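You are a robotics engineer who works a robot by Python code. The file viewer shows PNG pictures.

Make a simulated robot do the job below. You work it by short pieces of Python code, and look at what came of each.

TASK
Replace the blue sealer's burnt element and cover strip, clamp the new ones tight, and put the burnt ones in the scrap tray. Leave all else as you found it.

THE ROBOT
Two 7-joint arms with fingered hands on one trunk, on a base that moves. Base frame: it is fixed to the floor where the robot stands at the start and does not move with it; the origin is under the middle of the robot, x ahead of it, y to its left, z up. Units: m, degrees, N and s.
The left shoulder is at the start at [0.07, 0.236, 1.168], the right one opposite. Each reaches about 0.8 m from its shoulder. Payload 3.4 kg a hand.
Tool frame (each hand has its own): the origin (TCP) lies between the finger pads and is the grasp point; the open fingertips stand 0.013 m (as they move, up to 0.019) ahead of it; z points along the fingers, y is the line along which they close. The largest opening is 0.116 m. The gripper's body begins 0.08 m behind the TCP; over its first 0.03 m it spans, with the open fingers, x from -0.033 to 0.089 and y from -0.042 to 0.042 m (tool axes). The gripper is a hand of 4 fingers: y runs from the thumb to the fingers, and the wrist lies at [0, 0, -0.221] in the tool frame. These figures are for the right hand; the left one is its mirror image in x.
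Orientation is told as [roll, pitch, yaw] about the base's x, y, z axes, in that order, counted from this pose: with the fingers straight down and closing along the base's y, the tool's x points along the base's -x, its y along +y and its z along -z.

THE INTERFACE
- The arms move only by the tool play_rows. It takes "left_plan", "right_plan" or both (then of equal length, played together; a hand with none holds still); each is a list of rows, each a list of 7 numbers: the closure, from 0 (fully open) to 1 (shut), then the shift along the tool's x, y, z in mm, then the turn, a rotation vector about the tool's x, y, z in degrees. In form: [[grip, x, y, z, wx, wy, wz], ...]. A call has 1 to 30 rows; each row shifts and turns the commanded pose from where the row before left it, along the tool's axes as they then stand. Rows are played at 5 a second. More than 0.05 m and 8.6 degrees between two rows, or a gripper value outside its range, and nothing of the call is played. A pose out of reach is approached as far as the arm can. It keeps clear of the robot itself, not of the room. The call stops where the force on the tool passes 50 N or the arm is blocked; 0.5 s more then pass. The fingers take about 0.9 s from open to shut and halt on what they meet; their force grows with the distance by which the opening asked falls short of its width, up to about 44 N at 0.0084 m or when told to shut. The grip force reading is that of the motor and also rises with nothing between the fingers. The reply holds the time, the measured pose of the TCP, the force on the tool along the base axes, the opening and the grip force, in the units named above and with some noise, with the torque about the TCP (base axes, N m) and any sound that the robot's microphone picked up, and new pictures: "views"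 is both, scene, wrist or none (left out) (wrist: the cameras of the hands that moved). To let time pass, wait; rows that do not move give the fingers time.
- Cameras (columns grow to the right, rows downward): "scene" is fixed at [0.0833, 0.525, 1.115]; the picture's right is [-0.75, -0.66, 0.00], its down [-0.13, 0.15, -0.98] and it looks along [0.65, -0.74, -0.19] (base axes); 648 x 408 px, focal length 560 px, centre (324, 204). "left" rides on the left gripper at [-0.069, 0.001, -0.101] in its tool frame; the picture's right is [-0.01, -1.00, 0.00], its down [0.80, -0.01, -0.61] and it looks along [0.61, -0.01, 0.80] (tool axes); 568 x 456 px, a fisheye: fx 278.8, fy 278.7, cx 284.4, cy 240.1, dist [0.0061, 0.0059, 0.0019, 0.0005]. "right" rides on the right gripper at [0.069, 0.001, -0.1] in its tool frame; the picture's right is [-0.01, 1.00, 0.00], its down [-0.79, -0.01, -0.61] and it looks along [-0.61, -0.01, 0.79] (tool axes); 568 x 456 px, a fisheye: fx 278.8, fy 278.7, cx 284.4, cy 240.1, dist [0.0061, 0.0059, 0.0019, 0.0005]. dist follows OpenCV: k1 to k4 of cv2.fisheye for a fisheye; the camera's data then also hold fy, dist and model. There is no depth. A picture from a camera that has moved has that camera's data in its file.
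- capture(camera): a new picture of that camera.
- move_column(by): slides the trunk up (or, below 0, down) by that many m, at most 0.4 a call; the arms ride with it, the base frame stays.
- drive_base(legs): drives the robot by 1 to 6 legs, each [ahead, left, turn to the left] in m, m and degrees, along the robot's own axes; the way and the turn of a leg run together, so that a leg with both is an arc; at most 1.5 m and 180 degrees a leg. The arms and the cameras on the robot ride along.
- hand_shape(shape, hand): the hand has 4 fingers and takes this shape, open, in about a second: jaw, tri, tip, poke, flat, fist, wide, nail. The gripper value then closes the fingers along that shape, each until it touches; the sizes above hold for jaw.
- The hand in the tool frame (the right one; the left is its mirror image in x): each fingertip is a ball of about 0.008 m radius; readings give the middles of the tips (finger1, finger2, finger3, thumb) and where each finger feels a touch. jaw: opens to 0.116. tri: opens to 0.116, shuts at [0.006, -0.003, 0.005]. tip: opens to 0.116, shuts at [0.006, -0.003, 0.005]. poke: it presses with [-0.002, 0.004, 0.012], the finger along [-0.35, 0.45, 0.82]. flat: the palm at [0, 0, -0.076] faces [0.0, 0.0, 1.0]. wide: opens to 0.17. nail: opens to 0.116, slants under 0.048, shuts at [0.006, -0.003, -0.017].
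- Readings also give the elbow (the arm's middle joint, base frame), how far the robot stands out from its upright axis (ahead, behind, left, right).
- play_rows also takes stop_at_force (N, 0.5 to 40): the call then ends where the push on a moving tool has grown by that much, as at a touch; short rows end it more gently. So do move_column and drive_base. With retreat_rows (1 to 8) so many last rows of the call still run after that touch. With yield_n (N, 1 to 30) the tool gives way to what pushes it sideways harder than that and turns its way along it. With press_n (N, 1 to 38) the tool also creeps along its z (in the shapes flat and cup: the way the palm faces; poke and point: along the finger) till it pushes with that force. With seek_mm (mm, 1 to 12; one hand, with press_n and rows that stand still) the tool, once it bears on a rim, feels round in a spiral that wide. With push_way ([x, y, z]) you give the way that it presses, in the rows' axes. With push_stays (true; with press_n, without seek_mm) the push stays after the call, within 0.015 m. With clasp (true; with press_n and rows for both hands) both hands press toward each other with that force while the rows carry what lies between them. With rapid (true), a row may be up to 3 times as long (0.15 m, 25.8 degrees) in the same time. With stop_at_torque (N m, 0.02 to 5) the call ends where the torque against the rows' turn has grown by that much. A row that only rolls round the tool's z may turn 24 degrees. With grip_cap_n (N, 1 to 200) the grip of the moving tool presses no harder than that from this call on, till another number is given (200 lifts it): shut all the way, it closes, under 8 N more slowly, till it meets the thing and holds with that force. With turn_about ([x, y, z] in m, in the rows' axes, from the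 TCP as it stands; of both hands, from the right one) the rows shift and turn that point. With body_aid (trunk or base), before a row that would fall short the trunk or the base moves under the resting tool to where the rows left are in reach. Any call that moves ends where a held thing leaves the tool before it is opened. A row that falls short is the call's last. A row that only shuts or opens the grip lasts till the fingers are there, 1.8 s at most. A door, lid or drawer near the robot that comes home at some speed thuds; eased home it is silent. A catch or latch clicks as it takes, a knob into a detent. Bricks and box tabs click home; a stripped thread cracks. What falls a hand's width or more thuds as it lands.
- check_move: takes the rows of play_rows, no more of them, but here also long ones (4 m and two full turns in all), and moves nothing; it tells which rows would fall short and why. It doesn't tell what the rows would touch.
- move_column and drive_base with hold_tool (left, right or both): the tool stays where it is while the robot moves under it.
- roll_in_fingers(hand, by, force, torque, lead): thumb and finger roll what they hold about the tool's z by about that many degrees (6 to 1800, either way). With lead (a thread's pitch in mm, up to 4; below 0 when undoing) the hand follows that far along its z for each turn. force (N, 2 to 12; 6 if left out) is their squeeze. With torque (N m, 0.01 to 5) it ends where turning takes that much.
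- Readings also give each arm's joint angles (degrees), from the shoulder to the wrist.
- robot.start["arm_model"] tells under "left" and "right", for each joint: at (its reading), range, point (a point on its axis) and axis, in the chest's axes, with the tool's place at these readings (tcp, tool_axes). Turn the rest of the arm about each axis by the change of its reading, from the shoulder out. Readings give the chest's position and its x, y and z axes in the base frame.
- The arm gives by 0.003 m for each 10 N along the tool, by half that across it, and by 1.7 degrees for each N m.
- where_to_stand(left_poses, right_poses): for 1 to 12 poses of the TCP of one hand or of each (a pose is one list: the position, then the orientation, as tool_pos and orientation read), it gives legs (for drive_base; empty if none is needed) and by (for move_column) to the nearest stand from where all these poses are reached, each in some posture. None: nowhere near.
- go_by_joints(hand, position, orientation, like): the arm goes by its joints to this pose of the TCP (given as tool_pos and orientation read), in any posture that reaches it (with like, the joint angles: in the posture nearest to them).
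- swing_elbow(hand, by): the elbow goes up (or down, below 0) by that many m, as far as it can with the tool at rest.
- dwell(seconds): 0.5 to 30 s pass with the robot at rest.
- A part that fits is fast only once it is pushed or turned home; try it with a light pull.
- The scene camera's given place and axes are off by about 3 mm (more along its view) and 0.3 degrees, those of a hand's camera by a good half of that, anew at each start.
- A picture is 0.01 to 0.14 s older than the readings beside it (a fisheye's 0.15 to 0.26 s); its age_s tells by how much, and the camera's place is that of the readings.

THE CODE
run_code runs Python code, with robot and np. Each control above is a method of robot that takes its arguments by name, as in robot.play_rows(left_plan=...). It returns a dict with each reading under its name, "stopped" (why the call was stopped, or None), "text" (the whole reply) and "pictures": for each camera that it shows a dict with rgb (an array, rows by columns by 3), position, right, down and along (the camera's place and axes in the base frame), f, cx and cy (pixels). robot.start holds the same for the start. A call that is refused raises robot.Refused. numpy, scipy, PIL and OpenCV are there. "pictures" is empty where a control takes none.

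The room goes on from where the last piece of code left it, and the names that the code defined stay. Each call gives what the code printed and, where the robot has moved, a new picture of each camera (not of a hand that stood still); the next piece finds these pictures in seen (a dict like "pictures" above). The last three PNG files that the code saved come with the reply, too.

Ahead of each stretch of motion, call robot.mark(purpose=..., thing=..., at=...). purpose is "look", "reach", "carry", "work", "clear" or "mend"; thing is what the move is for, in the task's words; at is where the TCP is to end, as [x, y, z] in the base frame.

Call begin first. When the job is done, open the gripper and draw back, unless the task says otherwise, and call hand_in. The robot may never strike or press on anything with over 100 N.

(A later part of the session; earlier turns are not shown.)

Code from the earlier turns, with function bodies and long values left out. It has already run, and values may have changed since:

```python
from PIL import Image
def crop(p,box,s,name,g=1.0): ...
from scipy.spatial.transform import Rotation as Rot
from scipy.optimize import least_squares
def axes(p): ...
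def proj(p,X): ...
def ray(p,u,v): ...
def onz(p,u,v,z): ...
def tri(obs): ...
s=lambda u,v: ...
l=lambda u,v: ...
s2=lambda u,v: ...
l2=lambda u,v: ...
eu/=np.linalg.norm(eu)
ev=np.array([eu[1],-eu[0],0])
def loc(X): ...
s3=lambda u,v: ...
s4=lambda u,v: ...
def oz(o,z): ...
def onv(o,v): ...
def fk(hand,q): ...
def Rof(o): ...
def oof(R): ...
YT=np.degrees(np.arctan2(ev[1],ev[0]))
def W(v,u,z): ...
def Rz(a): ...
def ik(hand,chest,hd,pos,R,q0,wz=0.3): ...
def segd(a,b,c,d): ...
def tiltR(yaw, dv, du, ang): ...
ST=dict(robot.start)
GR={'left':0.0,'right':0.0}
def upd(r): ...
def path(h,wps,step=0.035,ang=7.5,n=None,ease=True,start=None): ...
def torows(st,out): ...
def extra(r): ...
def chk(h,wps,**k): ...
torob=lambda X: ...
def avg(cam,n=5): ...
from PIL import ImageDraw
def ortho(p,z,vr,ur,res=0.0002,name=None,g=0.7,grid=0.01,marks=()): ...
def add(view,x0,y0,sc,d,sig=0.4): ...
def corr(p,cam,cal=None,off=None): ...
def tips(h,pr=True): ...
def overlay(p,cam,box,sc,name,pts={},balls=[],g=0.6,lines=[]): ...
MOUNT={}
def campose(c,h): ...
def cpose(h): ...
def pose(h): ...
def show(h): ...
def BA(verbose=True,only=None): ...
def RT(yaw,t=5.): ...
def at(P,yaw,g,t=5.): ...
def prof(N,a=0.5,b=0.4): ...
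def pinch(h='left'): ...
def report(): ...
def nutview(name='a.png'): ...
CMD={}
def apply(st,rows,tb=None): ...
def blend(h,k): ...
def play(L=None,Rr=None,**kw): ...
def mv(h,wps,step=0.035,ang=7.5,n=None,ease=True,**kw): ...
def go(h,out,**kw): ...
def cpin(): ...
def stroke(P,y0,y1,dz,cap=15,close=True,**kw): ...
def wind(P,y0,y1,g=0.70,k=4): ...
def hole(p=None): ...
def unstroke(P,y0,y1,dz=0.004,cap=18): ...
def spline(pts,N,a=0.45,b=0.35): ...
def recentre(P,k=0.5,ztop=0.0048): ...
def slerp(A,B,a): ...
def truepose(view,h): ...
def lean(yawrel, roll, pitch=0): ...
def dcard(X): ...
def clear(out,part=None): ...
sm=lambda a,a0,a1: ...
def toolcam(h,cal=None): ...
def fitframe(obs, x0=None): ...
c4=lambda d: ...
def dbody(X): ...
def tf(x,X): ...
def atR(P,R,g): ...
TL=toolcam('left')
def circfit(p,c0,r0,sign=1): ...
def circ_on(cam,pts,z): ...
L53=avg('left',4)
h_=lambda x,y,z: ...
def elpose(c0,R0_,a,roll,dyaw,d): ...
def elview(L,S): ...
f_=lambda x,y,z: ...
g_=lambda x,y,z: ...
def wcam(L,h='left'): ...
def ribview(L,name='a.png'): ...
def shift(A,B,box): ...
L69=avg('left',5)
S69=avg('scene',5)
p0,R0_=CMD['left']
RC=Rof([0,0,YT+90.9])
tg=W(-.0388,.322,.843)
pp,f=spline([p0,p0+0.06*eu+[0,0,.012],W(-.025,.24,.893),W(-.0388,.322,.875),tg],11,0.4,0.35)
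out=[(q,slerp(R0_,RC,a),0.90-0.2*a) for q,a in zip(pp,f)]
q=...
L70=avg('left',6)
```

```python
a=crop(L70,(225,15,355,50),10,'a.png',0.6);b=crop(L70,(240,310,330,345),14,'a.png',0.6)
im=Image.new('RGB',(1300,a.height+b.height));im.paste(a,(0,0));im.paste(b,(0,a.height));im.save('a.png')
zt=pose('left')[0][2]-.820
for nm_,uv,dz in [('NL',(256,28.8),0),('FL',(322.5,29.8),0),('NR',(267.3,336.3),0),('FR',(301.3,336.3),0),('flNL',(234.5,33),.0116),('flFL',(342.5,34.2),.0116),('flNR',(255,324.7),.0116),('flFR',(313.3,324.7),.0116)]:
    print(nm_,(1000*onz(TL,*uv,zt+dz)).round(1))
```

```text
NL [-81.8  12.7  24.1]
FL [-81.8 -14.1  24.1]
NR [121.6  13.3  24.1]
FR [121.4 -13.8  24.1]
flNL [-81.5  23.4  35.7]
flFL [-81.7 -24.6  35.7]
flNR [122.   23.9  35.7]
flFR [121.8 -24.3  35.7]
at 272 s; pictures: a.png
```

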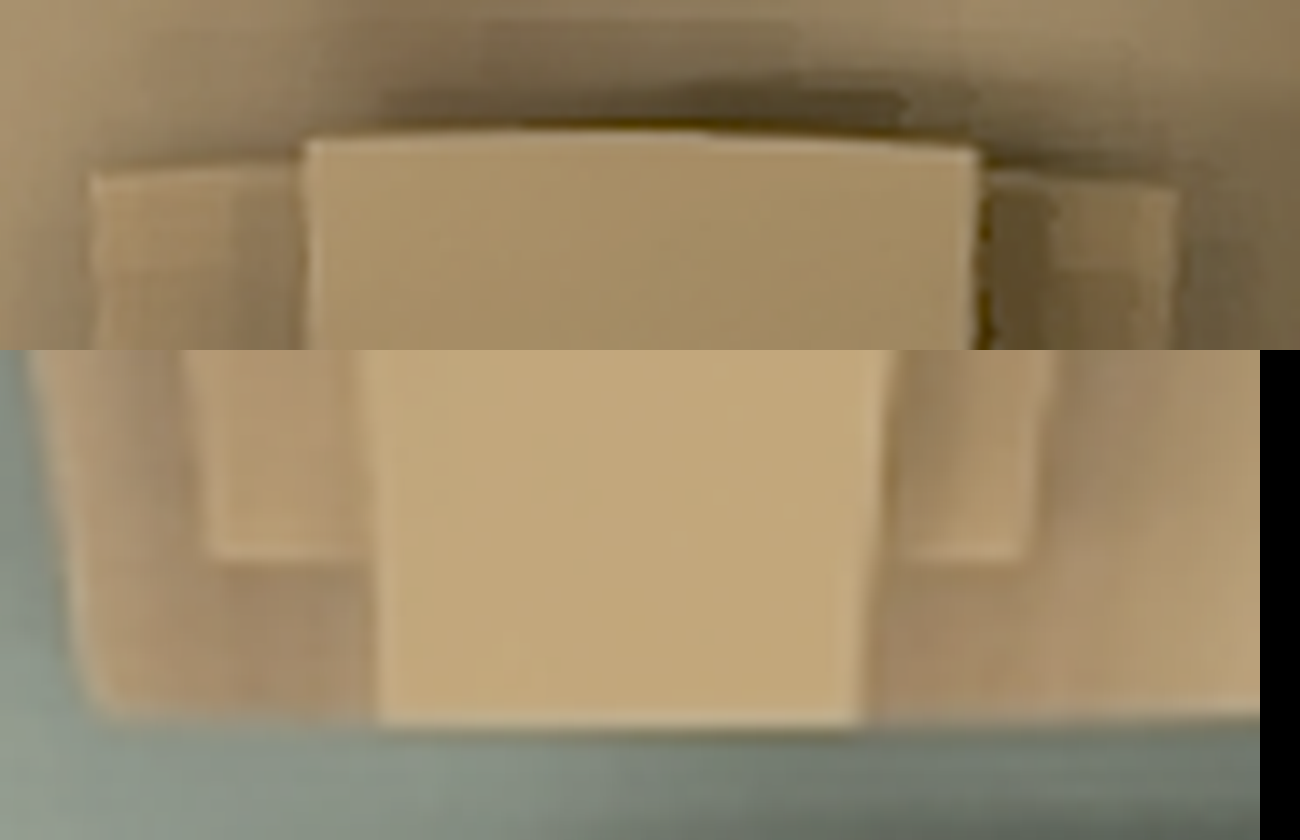

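```python
p0,R0_=CMD['left']
zc=pose('left')[0][2]
d=0.0005*ev+0.002*eu
out=[(p0+d*a+[0,0,z_-zc],R0_,g) for a,z_,g in [(.3,.843,.25),(.6,.841,.5),(.9,.838,.71),(1,.834,.71),(1,.829,.71),(1,.825,.71),(1,.8225,.71),(1,.821,.71),(1,.8198,.71)]]
r=go('left',out,stop_at_force=1.8)
tips('left');print(r.get('left_touch'))
L71=avg('left',6)
def covview(L,name='a.png'):
    crop(L,(185,0,385,390),3,name,0.6)
covview(L71)
```

```text
left loc [-37.8 323.3 821.6] rd [-38.3 321.7 822. ] ori [-0.23  0.04 71.1 ] F [0.4, 0.1, 2.9] T [0.0, 0.0, 0.0] gap 0.0331 gf 0.0 elb [-0.26  0.4   1.24] q [35.5, 112.6, -73.2, 121.2, -91.6, 50.4, 28.3]
   meas-cmd [ 0.8 -0.8  2.7]
STOPPED stopped in row 9 (left hand): the force on the tool changed by as much as was asked; the commanded pose now lies on the row's line, as far along as the tool got
  > left_touch: [[-0.0198, 0.024, 0.0123], [0.0197, 0.0236, 0.0126], -, -]
  > left joints allow a turn about the tool's z of: [200.0, -140.0]
  > stopped in row 9 (left hand): the force on the tool changed by as much as was asked; the commanded pose now lies on the row's line, as far along as the tool got
tips tool [[-18.7, 24.6, 5.2], [18.9, 24.4, 5.2], [18.7, -25.6, 4.9], [-19.3, -25.7, 5.7]] 
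 loc [[-62.6, 341.6, 816.3], [-61.8, 304.0, 816.3], [-11.9, 305.0, 816.9], [-12.3, 343.0, 816.0]]
[[-0.0198, 0.024, 0.0123], [0.0197, 0.0236, 0.0126], None, None]
at 275 s; pictures: scene, left, a.png
```

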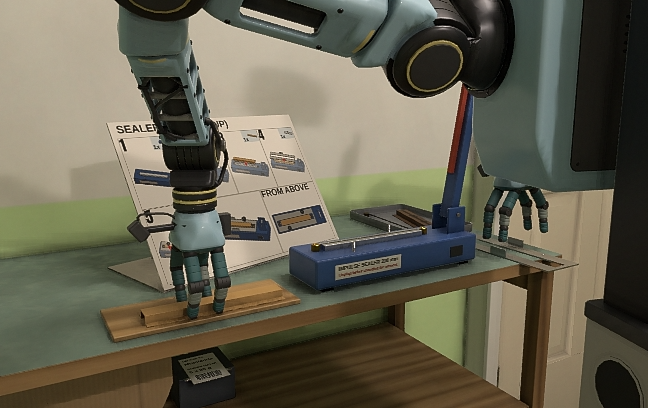

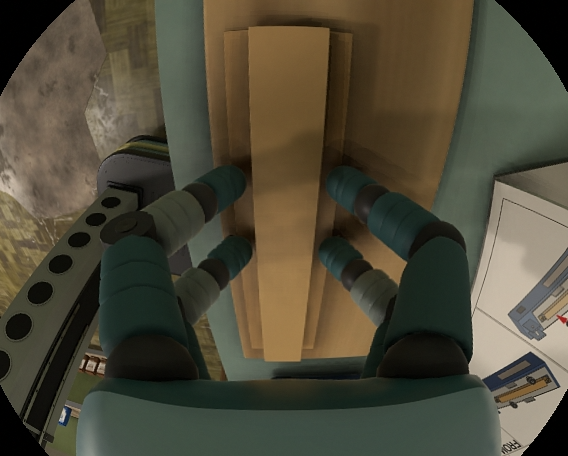

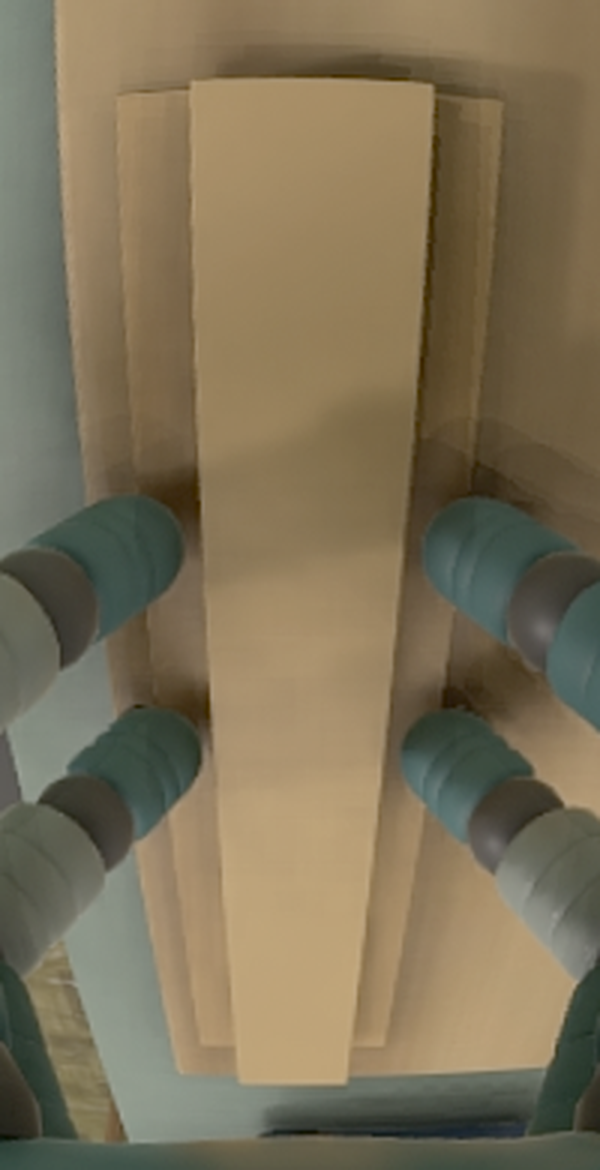

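```python
p0,R0_=CMD['left']
q=p0+[0,0,.0011]
r=go('left',[(q,R0_,1.0)]*3,grip_cap_n=10)
tips('left');print(r.get('left_touch'))
t_=r.get('left_touch')
assert t_ and all(x is not None for x in t_) and 0.022<ST['left_finger_gap']<0.029
p0,R0_=CMD['left']
robot.mark(purpose="carry",thing="new cover strip",at=[float(x) for x in W(.0015,.0215,.871)])
r=go('left',[(p0+[0,0,z_],R0_,1.0) for z_ in (.004,.012,.024)])
print(r.get('left_touch'))
L72=avg('left',6);S72=avg('scene',4)
a=crop(L72,(220,15,360,50),9,'a.png',0.6);b=crop(L72,(240,335,330,370),14,'a.png',0.6)
im=Image.new('RGB',(1260,a.height+b.height));im.paste(a,(0,0));im.paste(b,(0,a.height));im.save('a.png')
crop(S72,(80,240,320,340),5,'b.png',0.8)
```

```text
left loc [-38.3 321.6 823.2] rd [-38.8 321.8 822.5] ori [-0.15  0.05 71.02] F [0.1, -0.3, 1.9] T [0.01, 0.07, -0.03] gap 0.0268 gf 9.9 elb [-0.26  0.4   1.24] q [35.6, 112.7, -73.1, 121.3, -91.6, 50.5, 28.3]
   meas-cmd [-0.4 -1.7  1.3]
  > left_touch: [[-0.0182, 0.0237, 0.0142], [0.0196, 0.0244, 0.0147], [0.0187, -0.0237, 0.0138], [-0.0201, -0.0247, 0.0131]]
  > left joints allow a turn about the tool's z of: [200.0, -140.0]
tips tool [[-19.6, 22.2, 5.5], [19.1, 22.2, 4.8], [19.2, -21.3, 5.2], [-19.0, -23.4, 4.6]] 
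 loc [[-60.7, 340.9, 817.6], [-60.2, 302.2, 818.3], [-16.7, 302.7, 818.0], [-15.1, 340.9, 818.6]]
[[-0.0182, 0.0237, 0.0142], [0.0196, 0.0244, 0.0147], [0.0187, -0.0237, 0.0138], [-0.0201, -0.0247, 0.0131]]
left loc [-38.4 322.  848.4] rd [-38.8 322.2 847.3] ori [-0.16  0.05 71.02] F [0.0, 0.3, 0.0] T [-0.03, -0.01, 0.05] gap 0.0266 gf 9.8 elb [-0.28  0.4   1.25] q [36.9, 116.0, -70.9, 123.3, -88.3, 53.1, 26.6]
   meas-cmd [-0.4 -0.9  2.3]
  > left_touch: [[-0.0194, 0.0229, 0.0138], [0.0201, 0.0238, 0.0142], [0.0185, -0.0243, 0.0141], [-0.0199, -0.0238, 0.0138]]
  > left joints allow a turn about the tool's z of: [190.0, -140.0]
[[-0.0194, 0.0229, 0.0138], [0.0201, 0.0238, 0.0142], [0.0185, -0.0243, 0.0141], [-0.0199, -0.0238, 0.0138]]
at 277 s; pictures: scene, left, a.png, b.png
```

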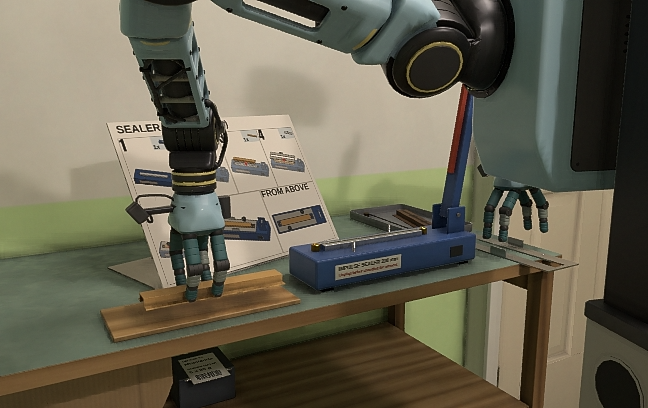

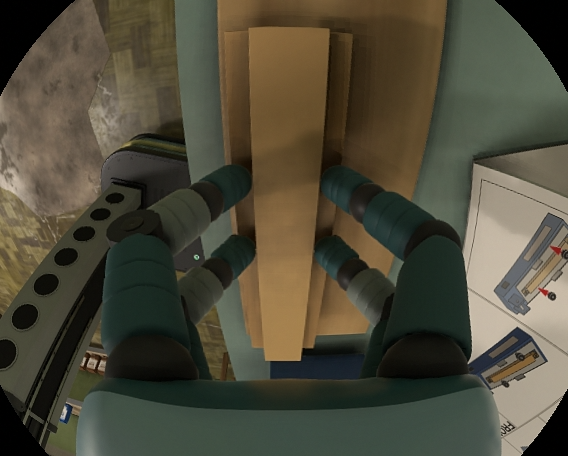

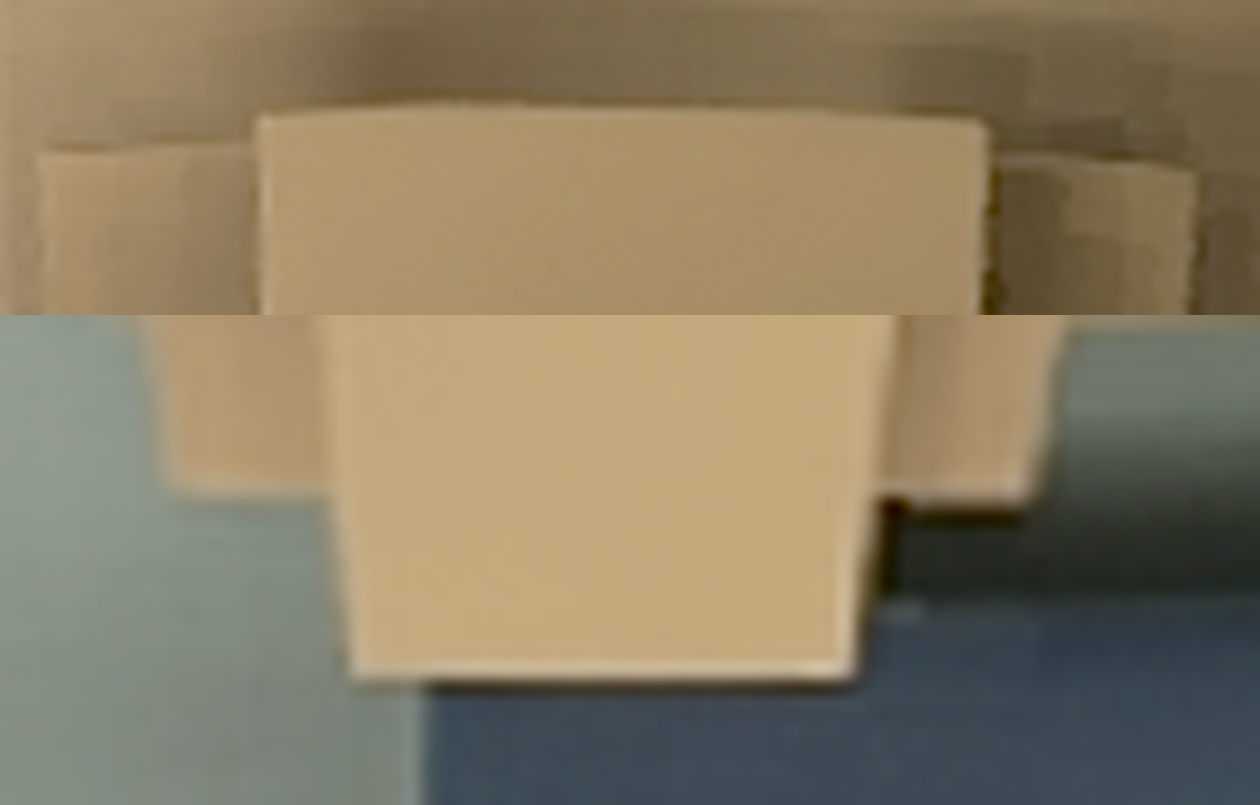

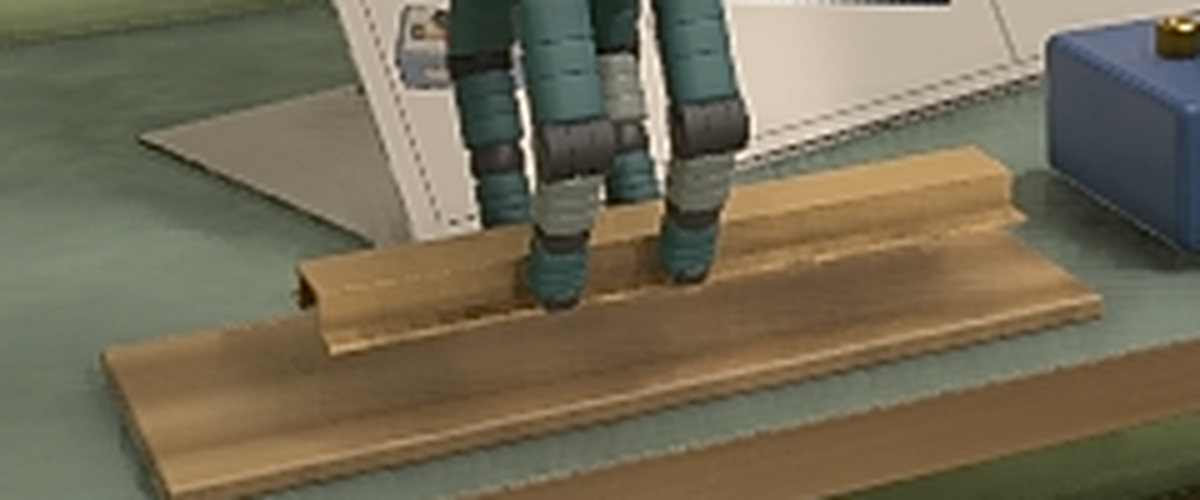

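```python
p0,R0_=CMD['left']
r=go('left',[(p0,R0_,1.0)]*2,grip_cap_n=20)
tips('left');print(r.get('left_touch'))
L73=avg('left',6)
def covends(L,name='a.png'):
    a=crop(L,(220,15,360,50),9,name,0.6);b=crop(L,(240,335,330,370),14,name,0.6)
    im=Image.new('RGB',(1260,a.height+b.height));im.paste(a,(0,0));im.paste(b,(0,a.height));im.save(name)
covends(L73)
a=crop(L72,(215,155,355,270),5,'b.png',0.6);b=crop(L73,(215,155,355,270),5,'b.png',0.6)
im=Image.new('RGB',(a.width*2,a.height));im.paste(a,(0,0));im.paste(b,(a.width,0));im.save('b.png')
```

```text
left loc [-38.3 322.1 848.6] rd [-38.6 322.3 847.4] ori [-0.15  0.06 71.05] F [-0.7, 0.0, -0.4] T [-0.01, 0.02, 0.01] gap 0.0269 gf 19.3 elb [-0.28  0.4   1.25] q [37.0, 116.0, -70.9, 123.3, -88.2, 53.2, 26.6]
   meas-cmd [-0.2 -0.5  1.8]
  > left_touch: [[-0.0189, 0.0244, 0.0138], [0.0197, 0.0243, 0.0136], [0.0186, -0.0248, 0.0139], [-0.0202, -0.0237, 0.0149]]
  > left joints allow a turn about the tool's z of: [190.0, -140.0]
tips tool [[-19.6, 22.2, 5.5], [19.1, 22.2, 4.8], [19.2, -21.3, 5.2], [-18.9, -21.5, 5.2]] 
 loc [[-60.7, 341.4, 843.0], [-60.2, 302.7, 843.7], [-16.7, 303.2, 843.4], [-17.0, 341.3, 843.4]]
[[-0.0189, 0.0244, 0.0138], [0.0197, 0.0243, 0.0136], [0.0186, -0.0248, 0.0139], [-0.0202, -0.0237, 0.0149]]
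at 277 s; pictures: scene, a.png, b.png
```

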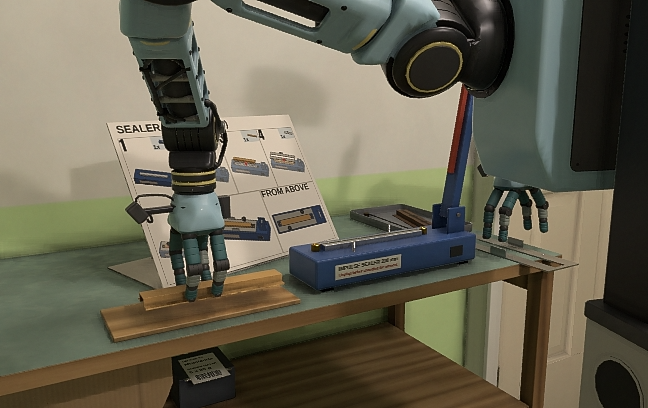

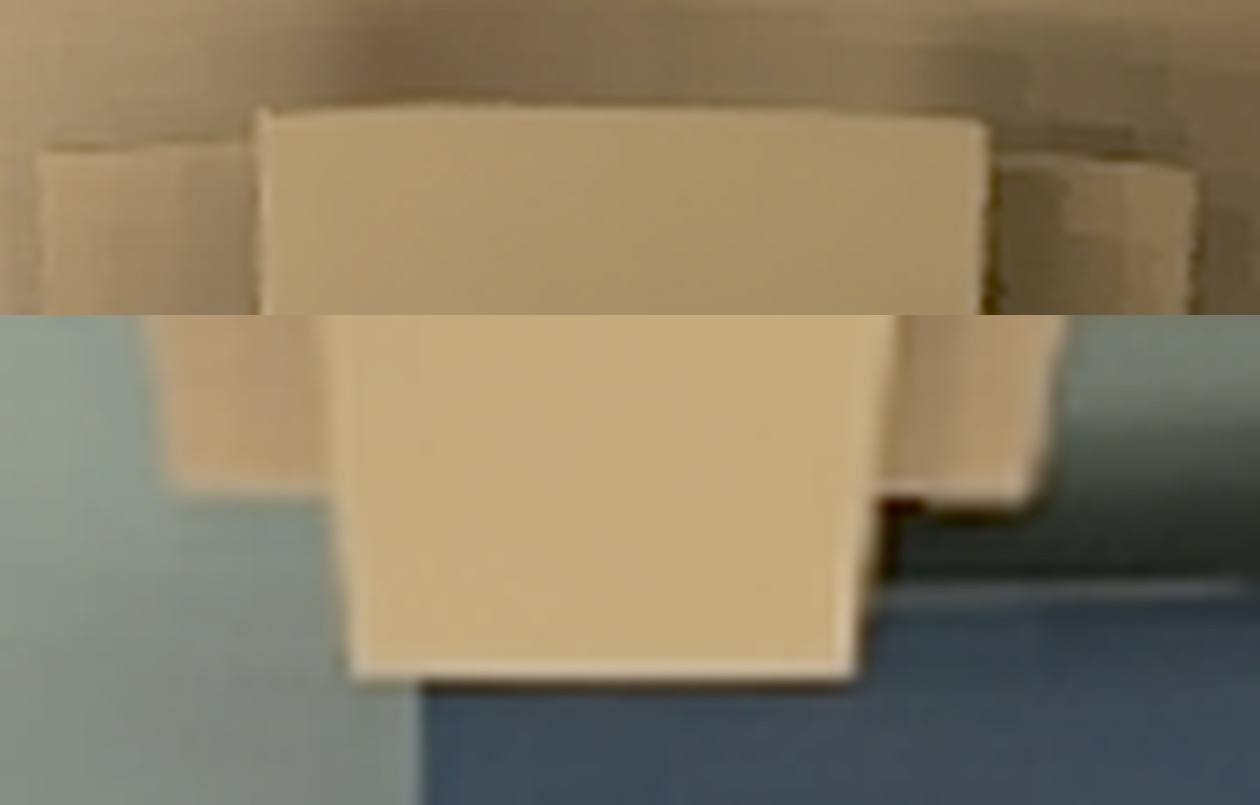

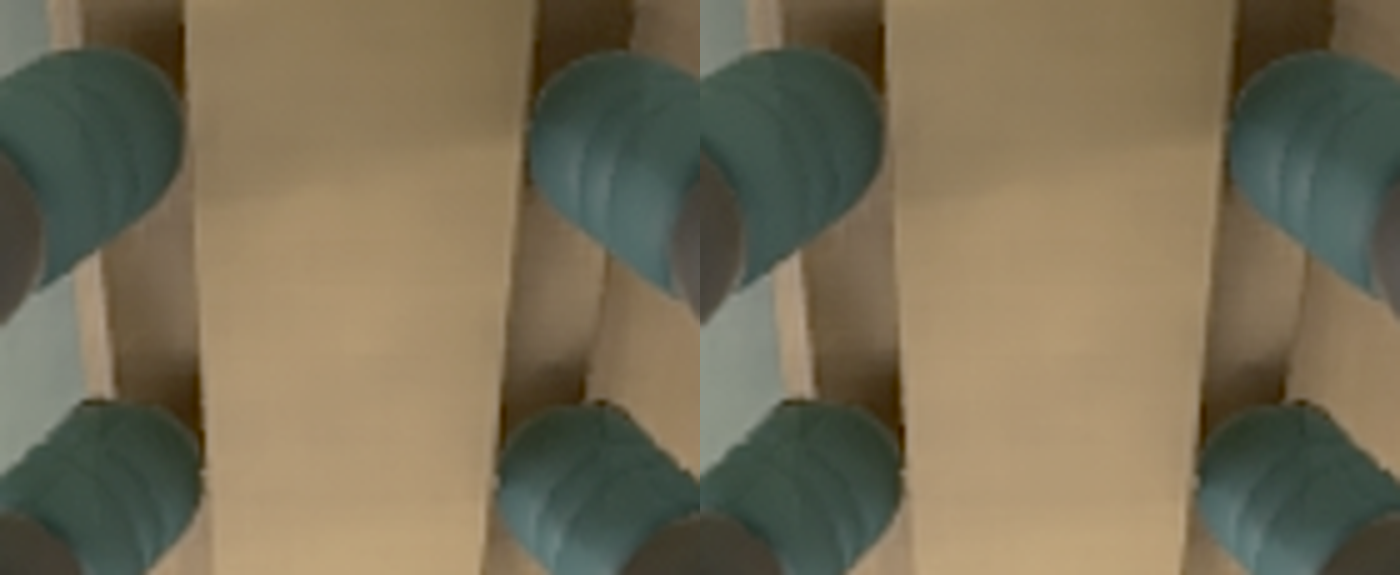

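```python
COVM={'NL':(-.0134,.1015,0),'FL':(.0134,.1015,0),'NR':(-.0134,-.1015,0),'FR':(.0134,-.1015,0),'flNL':(-.024,.1015,-.0116),'flFL':(.024,.1015,-.0116),'flNR':(-.024,-.1015,-.0116),'flFR':(.024,-.1015,-.0116)}
BL=np.array([[0,-1,0],[-1,0,0],[0,0,-1.]])  # (v,u,z) -> left tool at rel yaw 90
def fitL(obs,M,x0):
    X=np.array([M[k] for k in obs]);uv=np.array(list(obs.values()))
    def f(x): return (proj(TL,x[:3]+X@(Rot.from_rotvec(x[3:]).as_matrix()@BL).T)-uv).ravel()
    s_=least_squares(f,x0);x=s_.x
    print('pos',(x[:3]*1000).round(2),'rot',np.degrees(x[3:]).round(2),'rms %.2f'%np.sqrt((s_.fun**2).mean()))
    return x[:3],Rot.from_rotvec(x[3:]).as_matrix()@BL
n9=lambda x,y:(220+x/9,15+y/9);f14=lambda x,y:(240+x/14,335+(y-315)/14)
obs={'NL':n9(258,115),'FL':n9(988,122),'flNL':n9(42,152),'flFL':n9(1196,170),'NR':f14(350,678),'FR':f14(857,678),'flNR':f14(170,498),'flFR':f14(1032,500)}
cp,cR=fitL(obs,COVM,[.02,0,.002,0,0,0])
p0,R0_=CMD['left']
RS=Rof([0,0,YT+90.3])
tg=W(.0018,0,0)-RS@cp;tg[2]=.8865
print((1000*loc(tg)).round(1))
pp,f=spline([p0,p0+[0,0,.065],W(-.025,.27,.912),W(.0018,.10,.908),tg+[0,0,.028],tg],14,0.4,0.3)
out=[(q,slerp(R0_,RS,min(1,1.3*a)),1.0) for q,a in zip(pp,f)]
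for q,Q,g in out: print((1000*loc(q)).round(0),(1000*loc(q+Q@[.122,0,.015])).round(0))
print(robot.check_move(left_plan=torows(CMD['left'],out))['text'][:100])
```

```text
pos [21.37  0.21  2.18] rot [0.16 0.06 0.28] rms 0.27
[  1.9  21.4 886.5]
[-38. 322. 858.] [-36. 200. 843.]
[-36. 311. 882.] [-34. 189. 867.]
[-31. 288. 895.] [-30. 166. 880.]
[-27. 262. 902.] [-25. 140. 887.]
[-22. 236. 905.] [-21. 114. 890.]
[-18. 209. 907.] [-17.  87. 892.]
[-14. 183. 908.] [-13.  61. 893.]
[-11. 156. 909.] [-10.  34. 894.]
[ -7. 129. 909.] [ -7.   7. 894.]
[ -4. 102. 908.] [ -4. -20. 893.]
[ -2.  76. 906.] [ -1. -46. 891.]
[  0.  49. 903.] [  1. -73. 888.]
[  2.  24. 894.] [  2. -98. 879.]
[  2.  21. 886.] [   3. -101.  871.]
every row is in reach
left fingertips at the last pose, as now bent (base frame): [[0.633, -0.195, 0
at 277 s; pictures: scene
```

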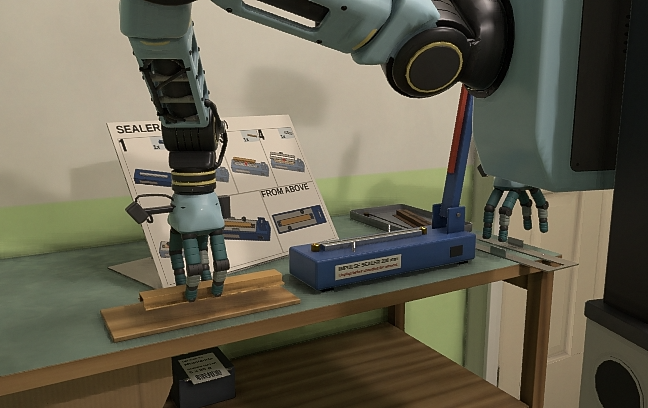

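```python
RS=Rof([0,0,YT+90.45]);tg[2]=.888
pp,f=spline([p0,p0+[0,0,.065],W(-.025,.27,.912),W(.0018,.10,.908),tg+[0,0,.028],tg],14,0.4,0.3)
out=[(q,slerp(R0_,RS,min(1,1.3*a)),1.0) for q,a in zip(pp,f)]
r=go('left',out)
print(r.get('left_touch'))
L74=avg('left',6);S74=avg('scene',5)
crop(L74,(185,0,385,390),3,'a.png',0.6)
crop(S74,(300,200,450,275),8,'b.png',0.7)
```

```text
left loc [  4.2  20.7 889. ] rd [  4.3  21.  888.8] ori [ 0.34  0.14 70.69] F [0.5, -0.7, 0.1] T [0.02, -0.03, 0.01] gap 0.0273 gf 20.4 elb [-0.1   0.3   1.06] q [47.0, 53.9, -53.8, 123.9, -110.3, 102.3, 75.5]
   meas-cmd [ 2.3 -0.7  1. ]
  > left_touch: [[-0.0189, 0.0237, 0.0137], [0.0179, 0.0245, 0.0146], [0.0211, -0.0239, 0.0137], [-0.0216, -0.0243, 0.0131]]
  > left joints allow a turn about the tool's z of: [250.0, -100.0]
[[-0.0189, 0.0237, 0.0137], [0.0179, 0.0245, 0.0146], [0.0211, -0.0239, 0.0137], [-0.0216, -0.0243, 0.0131]]
at 281 s; pictures: scene, left, a.png, b.png
```

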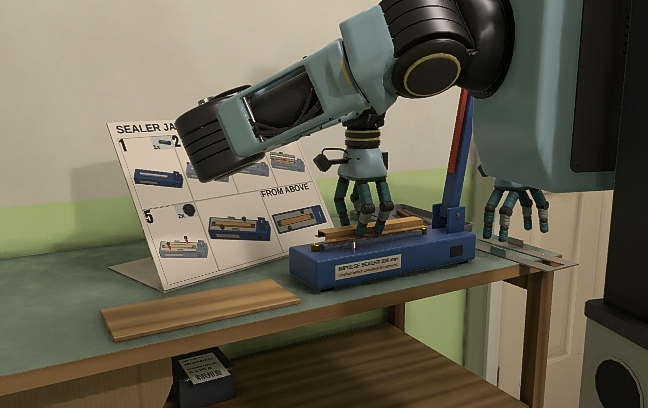

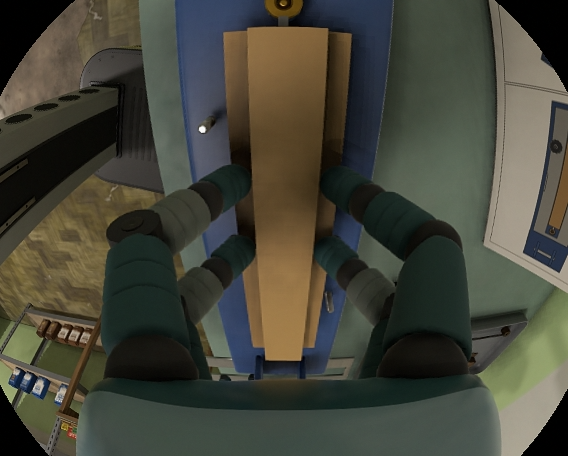

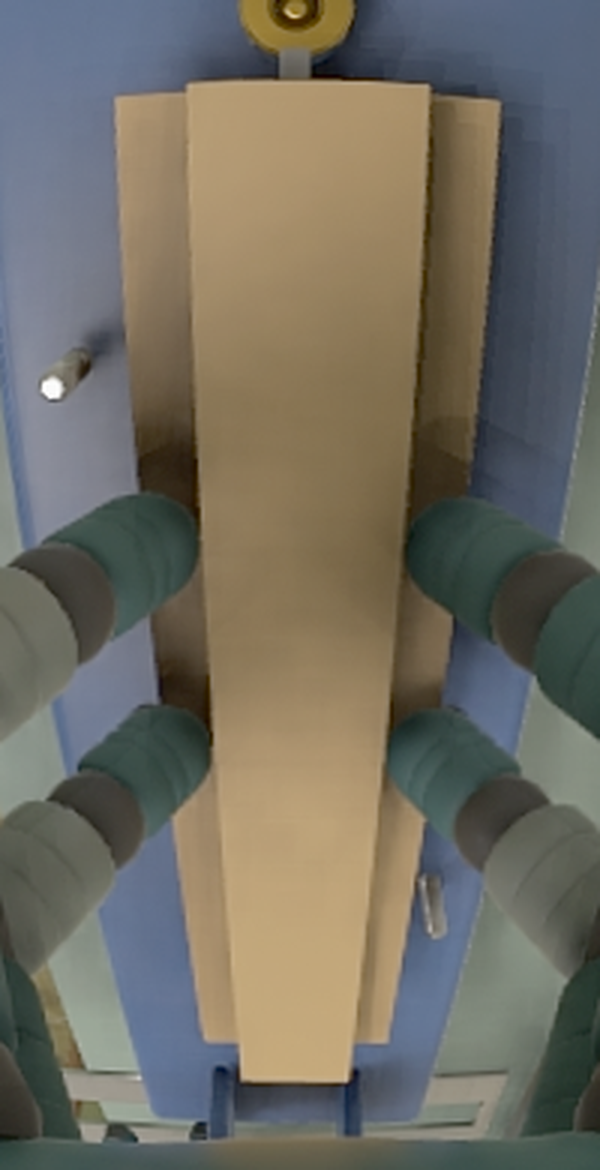

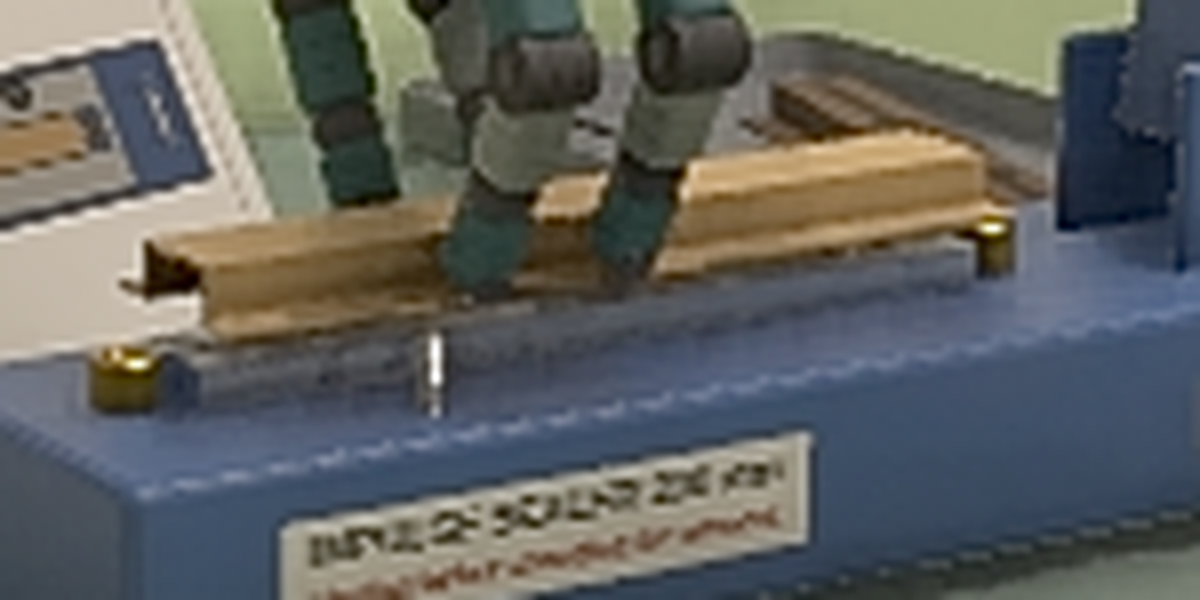

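```python
SM={'P1':(0,.1128,.0005),'P2':(0,-.1128,.0005),'A':(-.0339,.0597,.007),'B':(.0339,-.0597,.007),'bNL':(-.0107,.1,0),'bFL':(.0107,.1,0),'bNR':(-.0107,-.1,0),'bFR':(.0107,-.1,0)}
def tiles(L,cs,name,hw=14,sc=12):
    ims=[]
    for (x,y) in cs:
        x0,y0=int(x-hw),max(0,int(y-hw));i=crop(L,(x0,y0,x0+2*hw,y0+2*hw),sc,name,0.6);d=ImageDraw.Draw(i)
        for k in range(0,2*hw):
            if (x0+k)%5==0: d.line([k*sc,0,k*sc,8],fill=(255,0,0));d.text((k*sc+2,8),str(x0+k),fill=(255,255,0))
            if (y0+k)%5==0: d.line([0,k*sc,8,k*sc],fill=(255,0,0));d.text((10,k*sc-4),str(y0+k),fill=(255,255,0))
        X,Y=(x-x0)*sc,(y-y0)*sc;d.line([X-5,Y,X+5,Y],fill=(255,0,0));d.line([X,Y-5,X,Y+5],fill=(255,0,0))
        ims.append(i)
    w=ims[0].width;n=min(4,len(ims));im=Image.new('RGB',(w*n,w*((len(ims)+n-1)//n)))
    for k,i in enumerate(ims): im.paste(i,((k%n)*w,(k//n)*w))
    im.save(name)
c3=lambda x,y:(185+x/3,y/3)
o69={'P1':c3(310,90),'P2':c3(295,1086),'A':c3(58,495),'B':c3(444,1002),'bNL':c3(223,179),'bFL':c3(396,180),'bNR':c3(255,1067),'bFR':c3(334,1067)}
sp,sR=fitL(o69,SM,[.032,0,.014,0,0,0])
for k in o69: print(k,(proj(TL,sp+sR@np.array(SM[k]))[0]-o69[k]).round(2))
tiles(L69,list(o69.values()),'a.png')
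o74={'P1':c3(295,9),'A':c3(51,388),'B':c3(435,931)}
oc={'NL':c3(187,84),'FL':c3(430,86),'flNL':c3(114,97),'flFL':c3(501,101),'NR':c3(241,1082),'FR':c3(351,1082),'flNR':c3(203,1043),'flFR':c3(388,1043)}
tiles(L74,list(o74.values())+list(oc.values()),'b.png')
```

```text
pos [32.08  0.19 12.99] rot [-1.13  0.27  0.2 ] rms 0.75
P1 [ 0.31 -1.8 ]
P2 [-0.23  1.05]
A [-0.29 -0.5 ]
B [ 0.5  -0.17]
bNL [0.25 0.91]
bFL [-0.59  1.47]
bNR [-0.14 -0.32]
bFR [ 0.23 -0.66]
at 281 s; pictures: a.png, b.png
```

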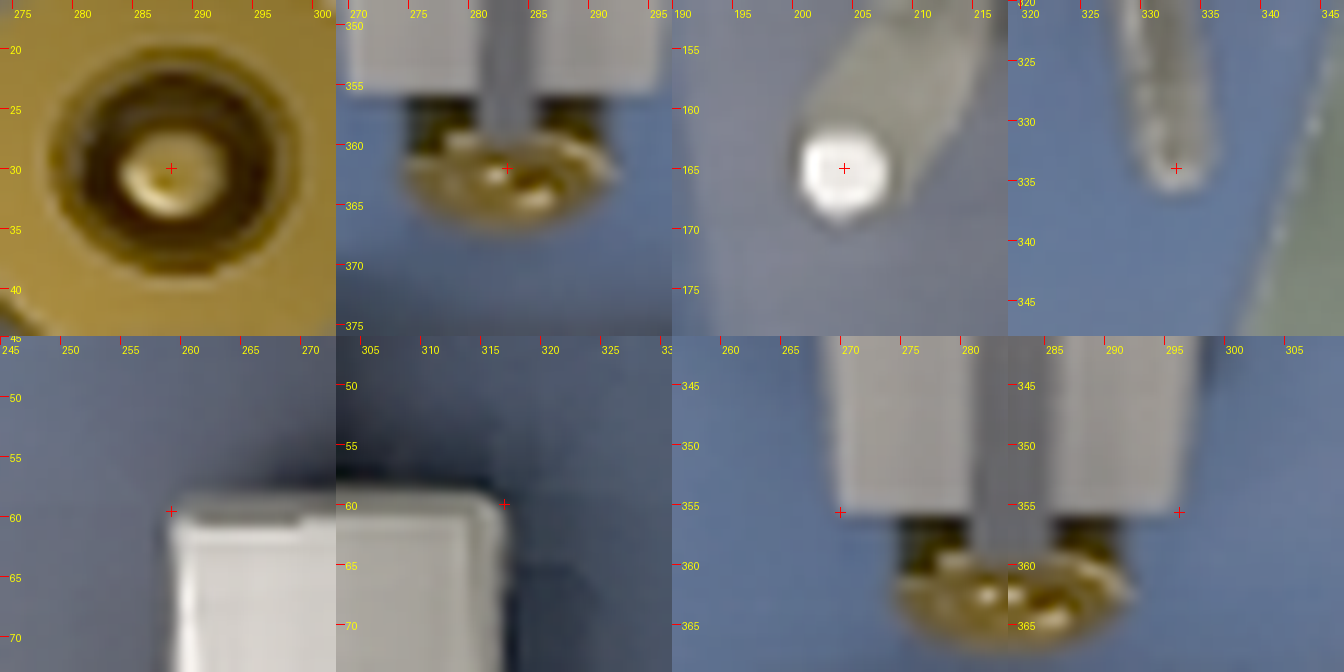

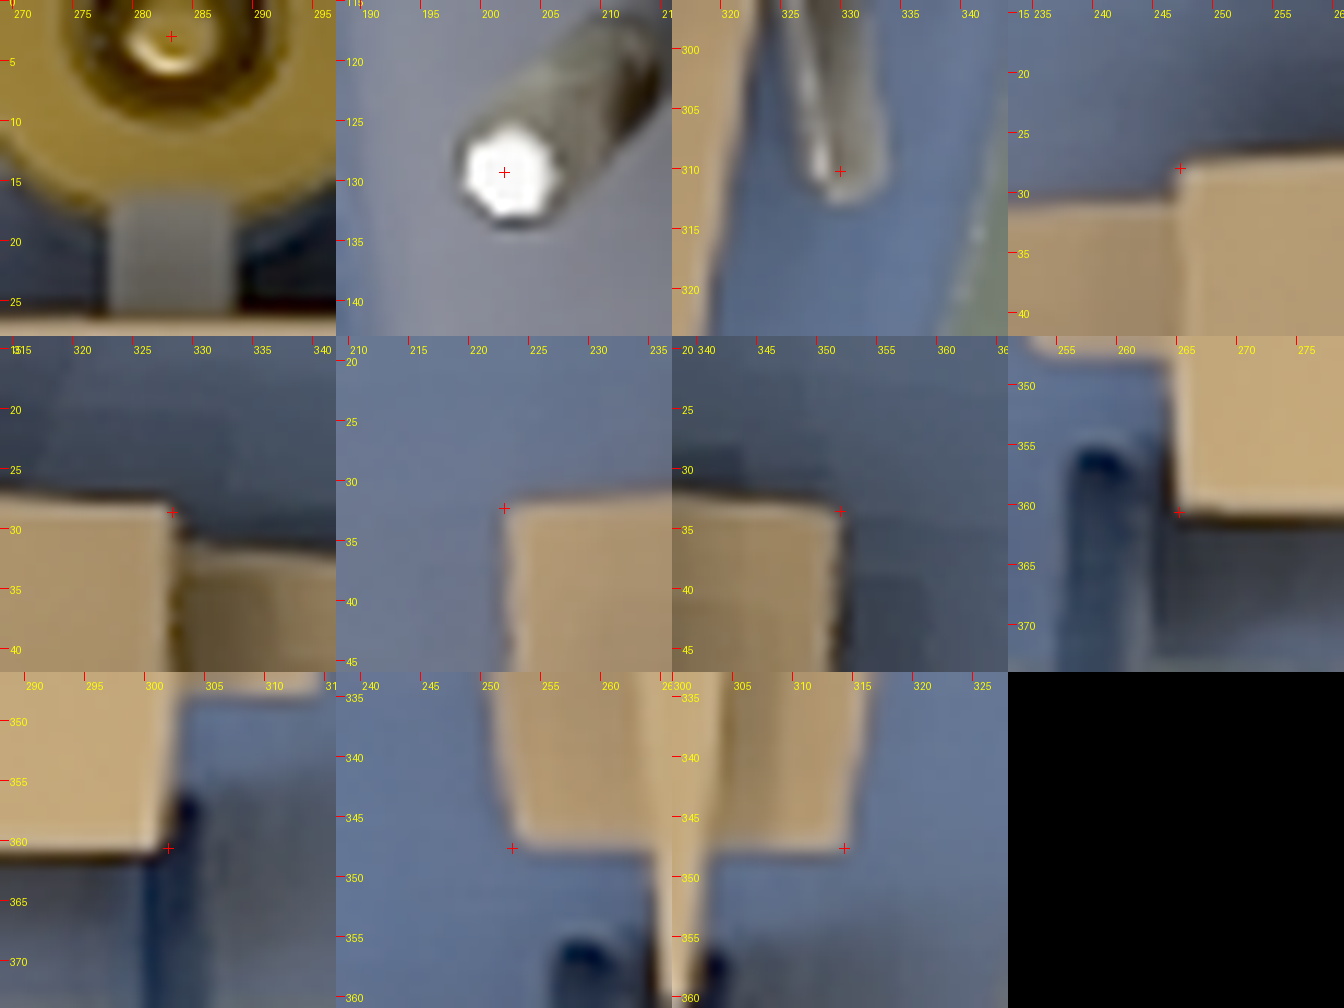

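```python
LV=np.array([ev,eu,[0,0,1.]]).T   # (v,u,z)->base
def toolR(L,h='left'):
    # tool orientation belonging to a picture (from the nominal mount)
    return axes(L).T@MOUNT[h][1].T
print(np.round(toolR(L74)-pose('left')[1],4))
def fit4(obs,M,Rt,x0,T=None,sig=0.25):
    T=T or TL
    X=np.array([M[k] for k in obs]);uv=np.array(list(obs.values()))
    Rm=lambda x: Rt.T@Rot.from_rotvec(x[3:]).as_matrix()@LV
    def f(x): return np.r_[(proj(T,x[:3]+X@Rm(x).T)-uv).ravel()/0.4,np.degrees(x[3:5])/sig]
    s_=least_squares(f,list(x0)+[0,0,0]);x=s_.x
    print('pos',(x[:3]*1000).round(2),'rot',np.degrees(x[3:]).round(2),'res',(s_.fun[:-2]*.4).round(1))
    return x[:3],Rm(x)
o69={'P1':(288.5,30.3),'P2':(283.4,362.4),'A':(204.2,165.2),'B':(332.9,334.3),'bNL':(258.2,60.2),'bFL':(317,60.6),'bNR':(269.7,355.8),'bFR':(295.8,355.8)}
sp,sR=fit4({k:o69[k] for k in ['bNL','bFL','bNR','bFR','P1','P2']},SM,toolR(L69),[.032,0,.014])
SM2=dict(SM)
for k in ['P1','P2','A','B']:
    d=sR.T@ray(TL,*o69[k]);o=sR.T@(TL['position']-sp);X=o+d*(SM[k][2]-o[2])/d[2];SM2[k]=tuple(X);print(k,(X*1000).round(2))
o74={'P1':(283.3,2.8),'A':(202.4,129.6),'B':(330.2,310.8)}
oc={'NL':(247,27.6),'FL':(328.3,28),'flNL':(222.9,32.1),'flFL':(352.3,33.2),'NR':(264.9,360.8),'FR':(301.3,360.8),'flNR':(252.8,347.6),'flFR':(314.4,347.8)}
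cp,cR=fitL(oc,COVM,[.02,0,.002,0,0,0])
def covoff(o,Rt,cp,cR):
    sp,sR=fit4(o,SM2,Rt,[.021,0,.02])
    for nm_,X in [('near',(0,.1015,-.013)),('mid',(0,0,-.013)),('far',(0,-.1015,-.013))]:
        print(nm_,'cover bottom rel. bar top (v,u,z)',(1000*sR.T@(cp+cR@np.array(X)-sp)-[0,1000*X[1],0]).round(2))
covoff(o74,pose('left')[1],cp,cR)
```

```text
[[0. 0. 0.]
 [0. 0. 0.]
 [0. 0. 0.]]
pos [32.21  0.34 12.83] rot [-0.07  0.04  0.19] res [ 1.   0.7 -0.8  1.2 -0.  -0.5  0.6 -0.4 -0.2 -1.9 -0.5  0.8]
P1 [  0.09 112.06   0.5 ]
P2 [   0.4  -111.31    0.5 ]
A [-33.72  59.36   7.  ]
B [ 33.59 -59.04   7.  ]
pos [21.35  0.39  1.93] rot [ 0.54 -0.21  0.06] rms 0.27
pos [19.46  2.45 23.33] rot [ 0.12 -0.01  0.18] res [ 0.   0.2 -0.1 -0.2  0.1  0.1]
near cover bottom rel. bar top (v,u,z) [ 1.85 -1.79  8.3 ]
mid cover bottom rel. bar top (v,u,z) [ 2.24 -1.79  8.4 ]
far cover bottom rel. bar top (v,u,z) [ 2.62 -1.79  8.5 ]
at 281 s; pictures: none, as the robot has not moved
```

```python
p0,R0_=CMD['left']
d=-0.0018*ev+0.0015*eu
out=[(p0+d*a+[0,0,-z_],Rz(-0.2*a)@R0_,1.0) for a,z_ in [(0.8,.003),(1,.0063)]]
r=go('left',out,stop_at_force=2.5)
L75=avg('left',6)
def track(A,B,o,hw=9):
    res={}
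    for k,(x,y) in o.items():
        x0,y0=int(x-hw),max(0,int(y-hw));s,c=shift(A,B,(x0,y0,x0+2*hw,y0+2*hw-(6 if y<8 else 0)));res[k]=(x+s[0],y+s[1]);print(k,s,c)
    return res
o75=track(L74,L75,o74)
tiles(L75,list(o75.values())+[oc['NL'],oc['FL'],oc['NR'],oc['FR']],'a.png')
```

```text
left loc [  2.1  23.7 882. ] rd [  0.7  23.6 881.3] ori [ 0.22  0.19 70.62] F [-0.4, -0.3, -0.1] T [-0.01, -0.02, 0.04] gap 0.0273 gf 19.8 elb [-0.1   0.31  1.06] q [45.9, 54.8, -54.2, 124.5, -111.1, 101.0, 75.3]
   meas-cmd [1.5 1.  0. ]
  > left_touch: [[-0.0189, 0.0237, 0.0138], [0.018, 0.024, 0.0143], [0.0218, -0.024, 0.0133], [-0.0213, -0.0233, 0.0134]]
  > left joints allow a turn about the tool's z of: [250.0, -100.0]
P1 [7.17 5.  ] 0.97
A [ 3.33 10.  ] 0.94
B [4.33 9.67] 0.81
at 282 s; pictures: scene, left, a.png
```

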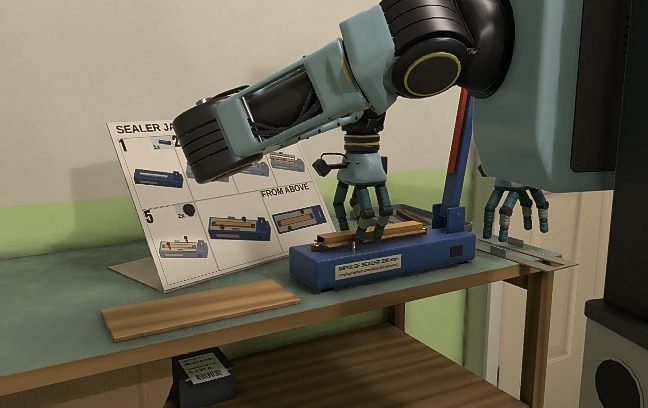

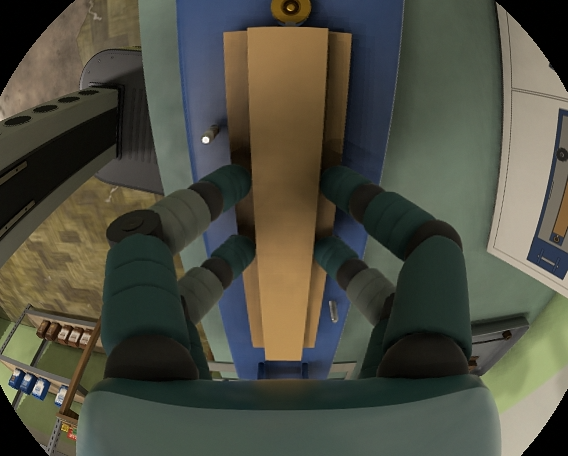

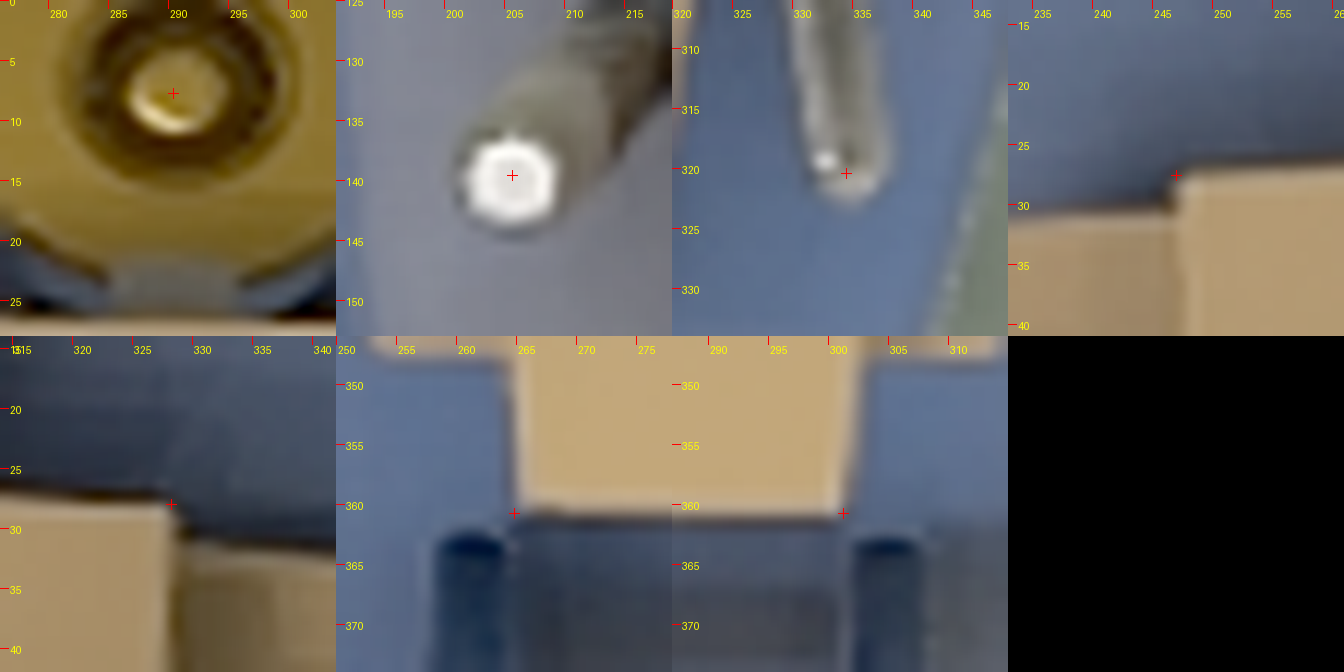

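```python
o75={'P1':(290.6,7.6),'A':(205.6,140),'B':(334.7,320.8)}
covoff(o75,pose('left')[1],cp,cR)
```

```text
pos [22.54 -0.26 17.16] rot [ 0.01 -0.    0.09] res [ 0.   0.1 -0.1 -0.   0.1 -0. ]
near cover bottom rel. bar top (v,u,z) [-0.94  1.25  2.24]
mid cover bottom rel. bar top (v,u,z) [-0.52  1.25  2.23]
far cover bottom rel. bar top (v,u,z) [-0.11  1.25  2.22]
at 282 s; pictures: none, as the robot has not moved
```

```python
p0,R0_=CMD['left']
d=0.0007*ev-0.0008*eu
out=[(p0+d+[0,0,-z_],Rz(-0.2)@R0_,1.0) for z_ in (.0015,.004,.007,.010,.012,.0135,.0145)]
r=go('left',out,stop_at_force=2.5)
print(r.get('left_touch'))
L76=avg('left',6);S76=avg('scene',5)
crop(L76,(185,0,385,390),3,'a.png',0.6)
crop(S76,(300,200,450,275),8,'b.png',0.7)
```

```text
left loc [  1.   24.3 871.6] rd [  2.2  23.1 870.7] ori [ 0.3   0.18 70.77] F [-0.7, -0.3, -0.2] T [-0.02, -0.01, -0.04] gap 0.0273 gf 19.9 elb [-0.11  0.31  1.06] q [44.9, 54.8, -55.0, 123.9, -112.4, 99.8, 74.9]
   meas-cmd [-0.7  2.1  4.1]
STOPPED stopped in row 6 (left hand): the force on the tool changed by as much as was asked; the commanded pose now lies on the row's line, as far along as the tool got
  > left_touch: [[-0.0197, 0.0243, 0.0144], [0.0169, 0.0238, 0.014], [0.0209, -0.0244, 0.0143], [-0.0212, -0.0246, 0.0133]]
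  > left joints allow a turn about the tool's z of: [250.0, -100.0]
  > stopped in row 6 (left hand): the force on the tool changed by as much as was asked; the commanded pose now lies on the row's line, as far along as the tool got
[[-0.0197, 0.0243, 0.0144], [0.0169, 0.0238, 0.014], [0.0209, -0.0244, 0.0143], [-0.0212, -0.0246, 0.0133]]
at 284 s; pictures: scene, left, a.png, b.png
```

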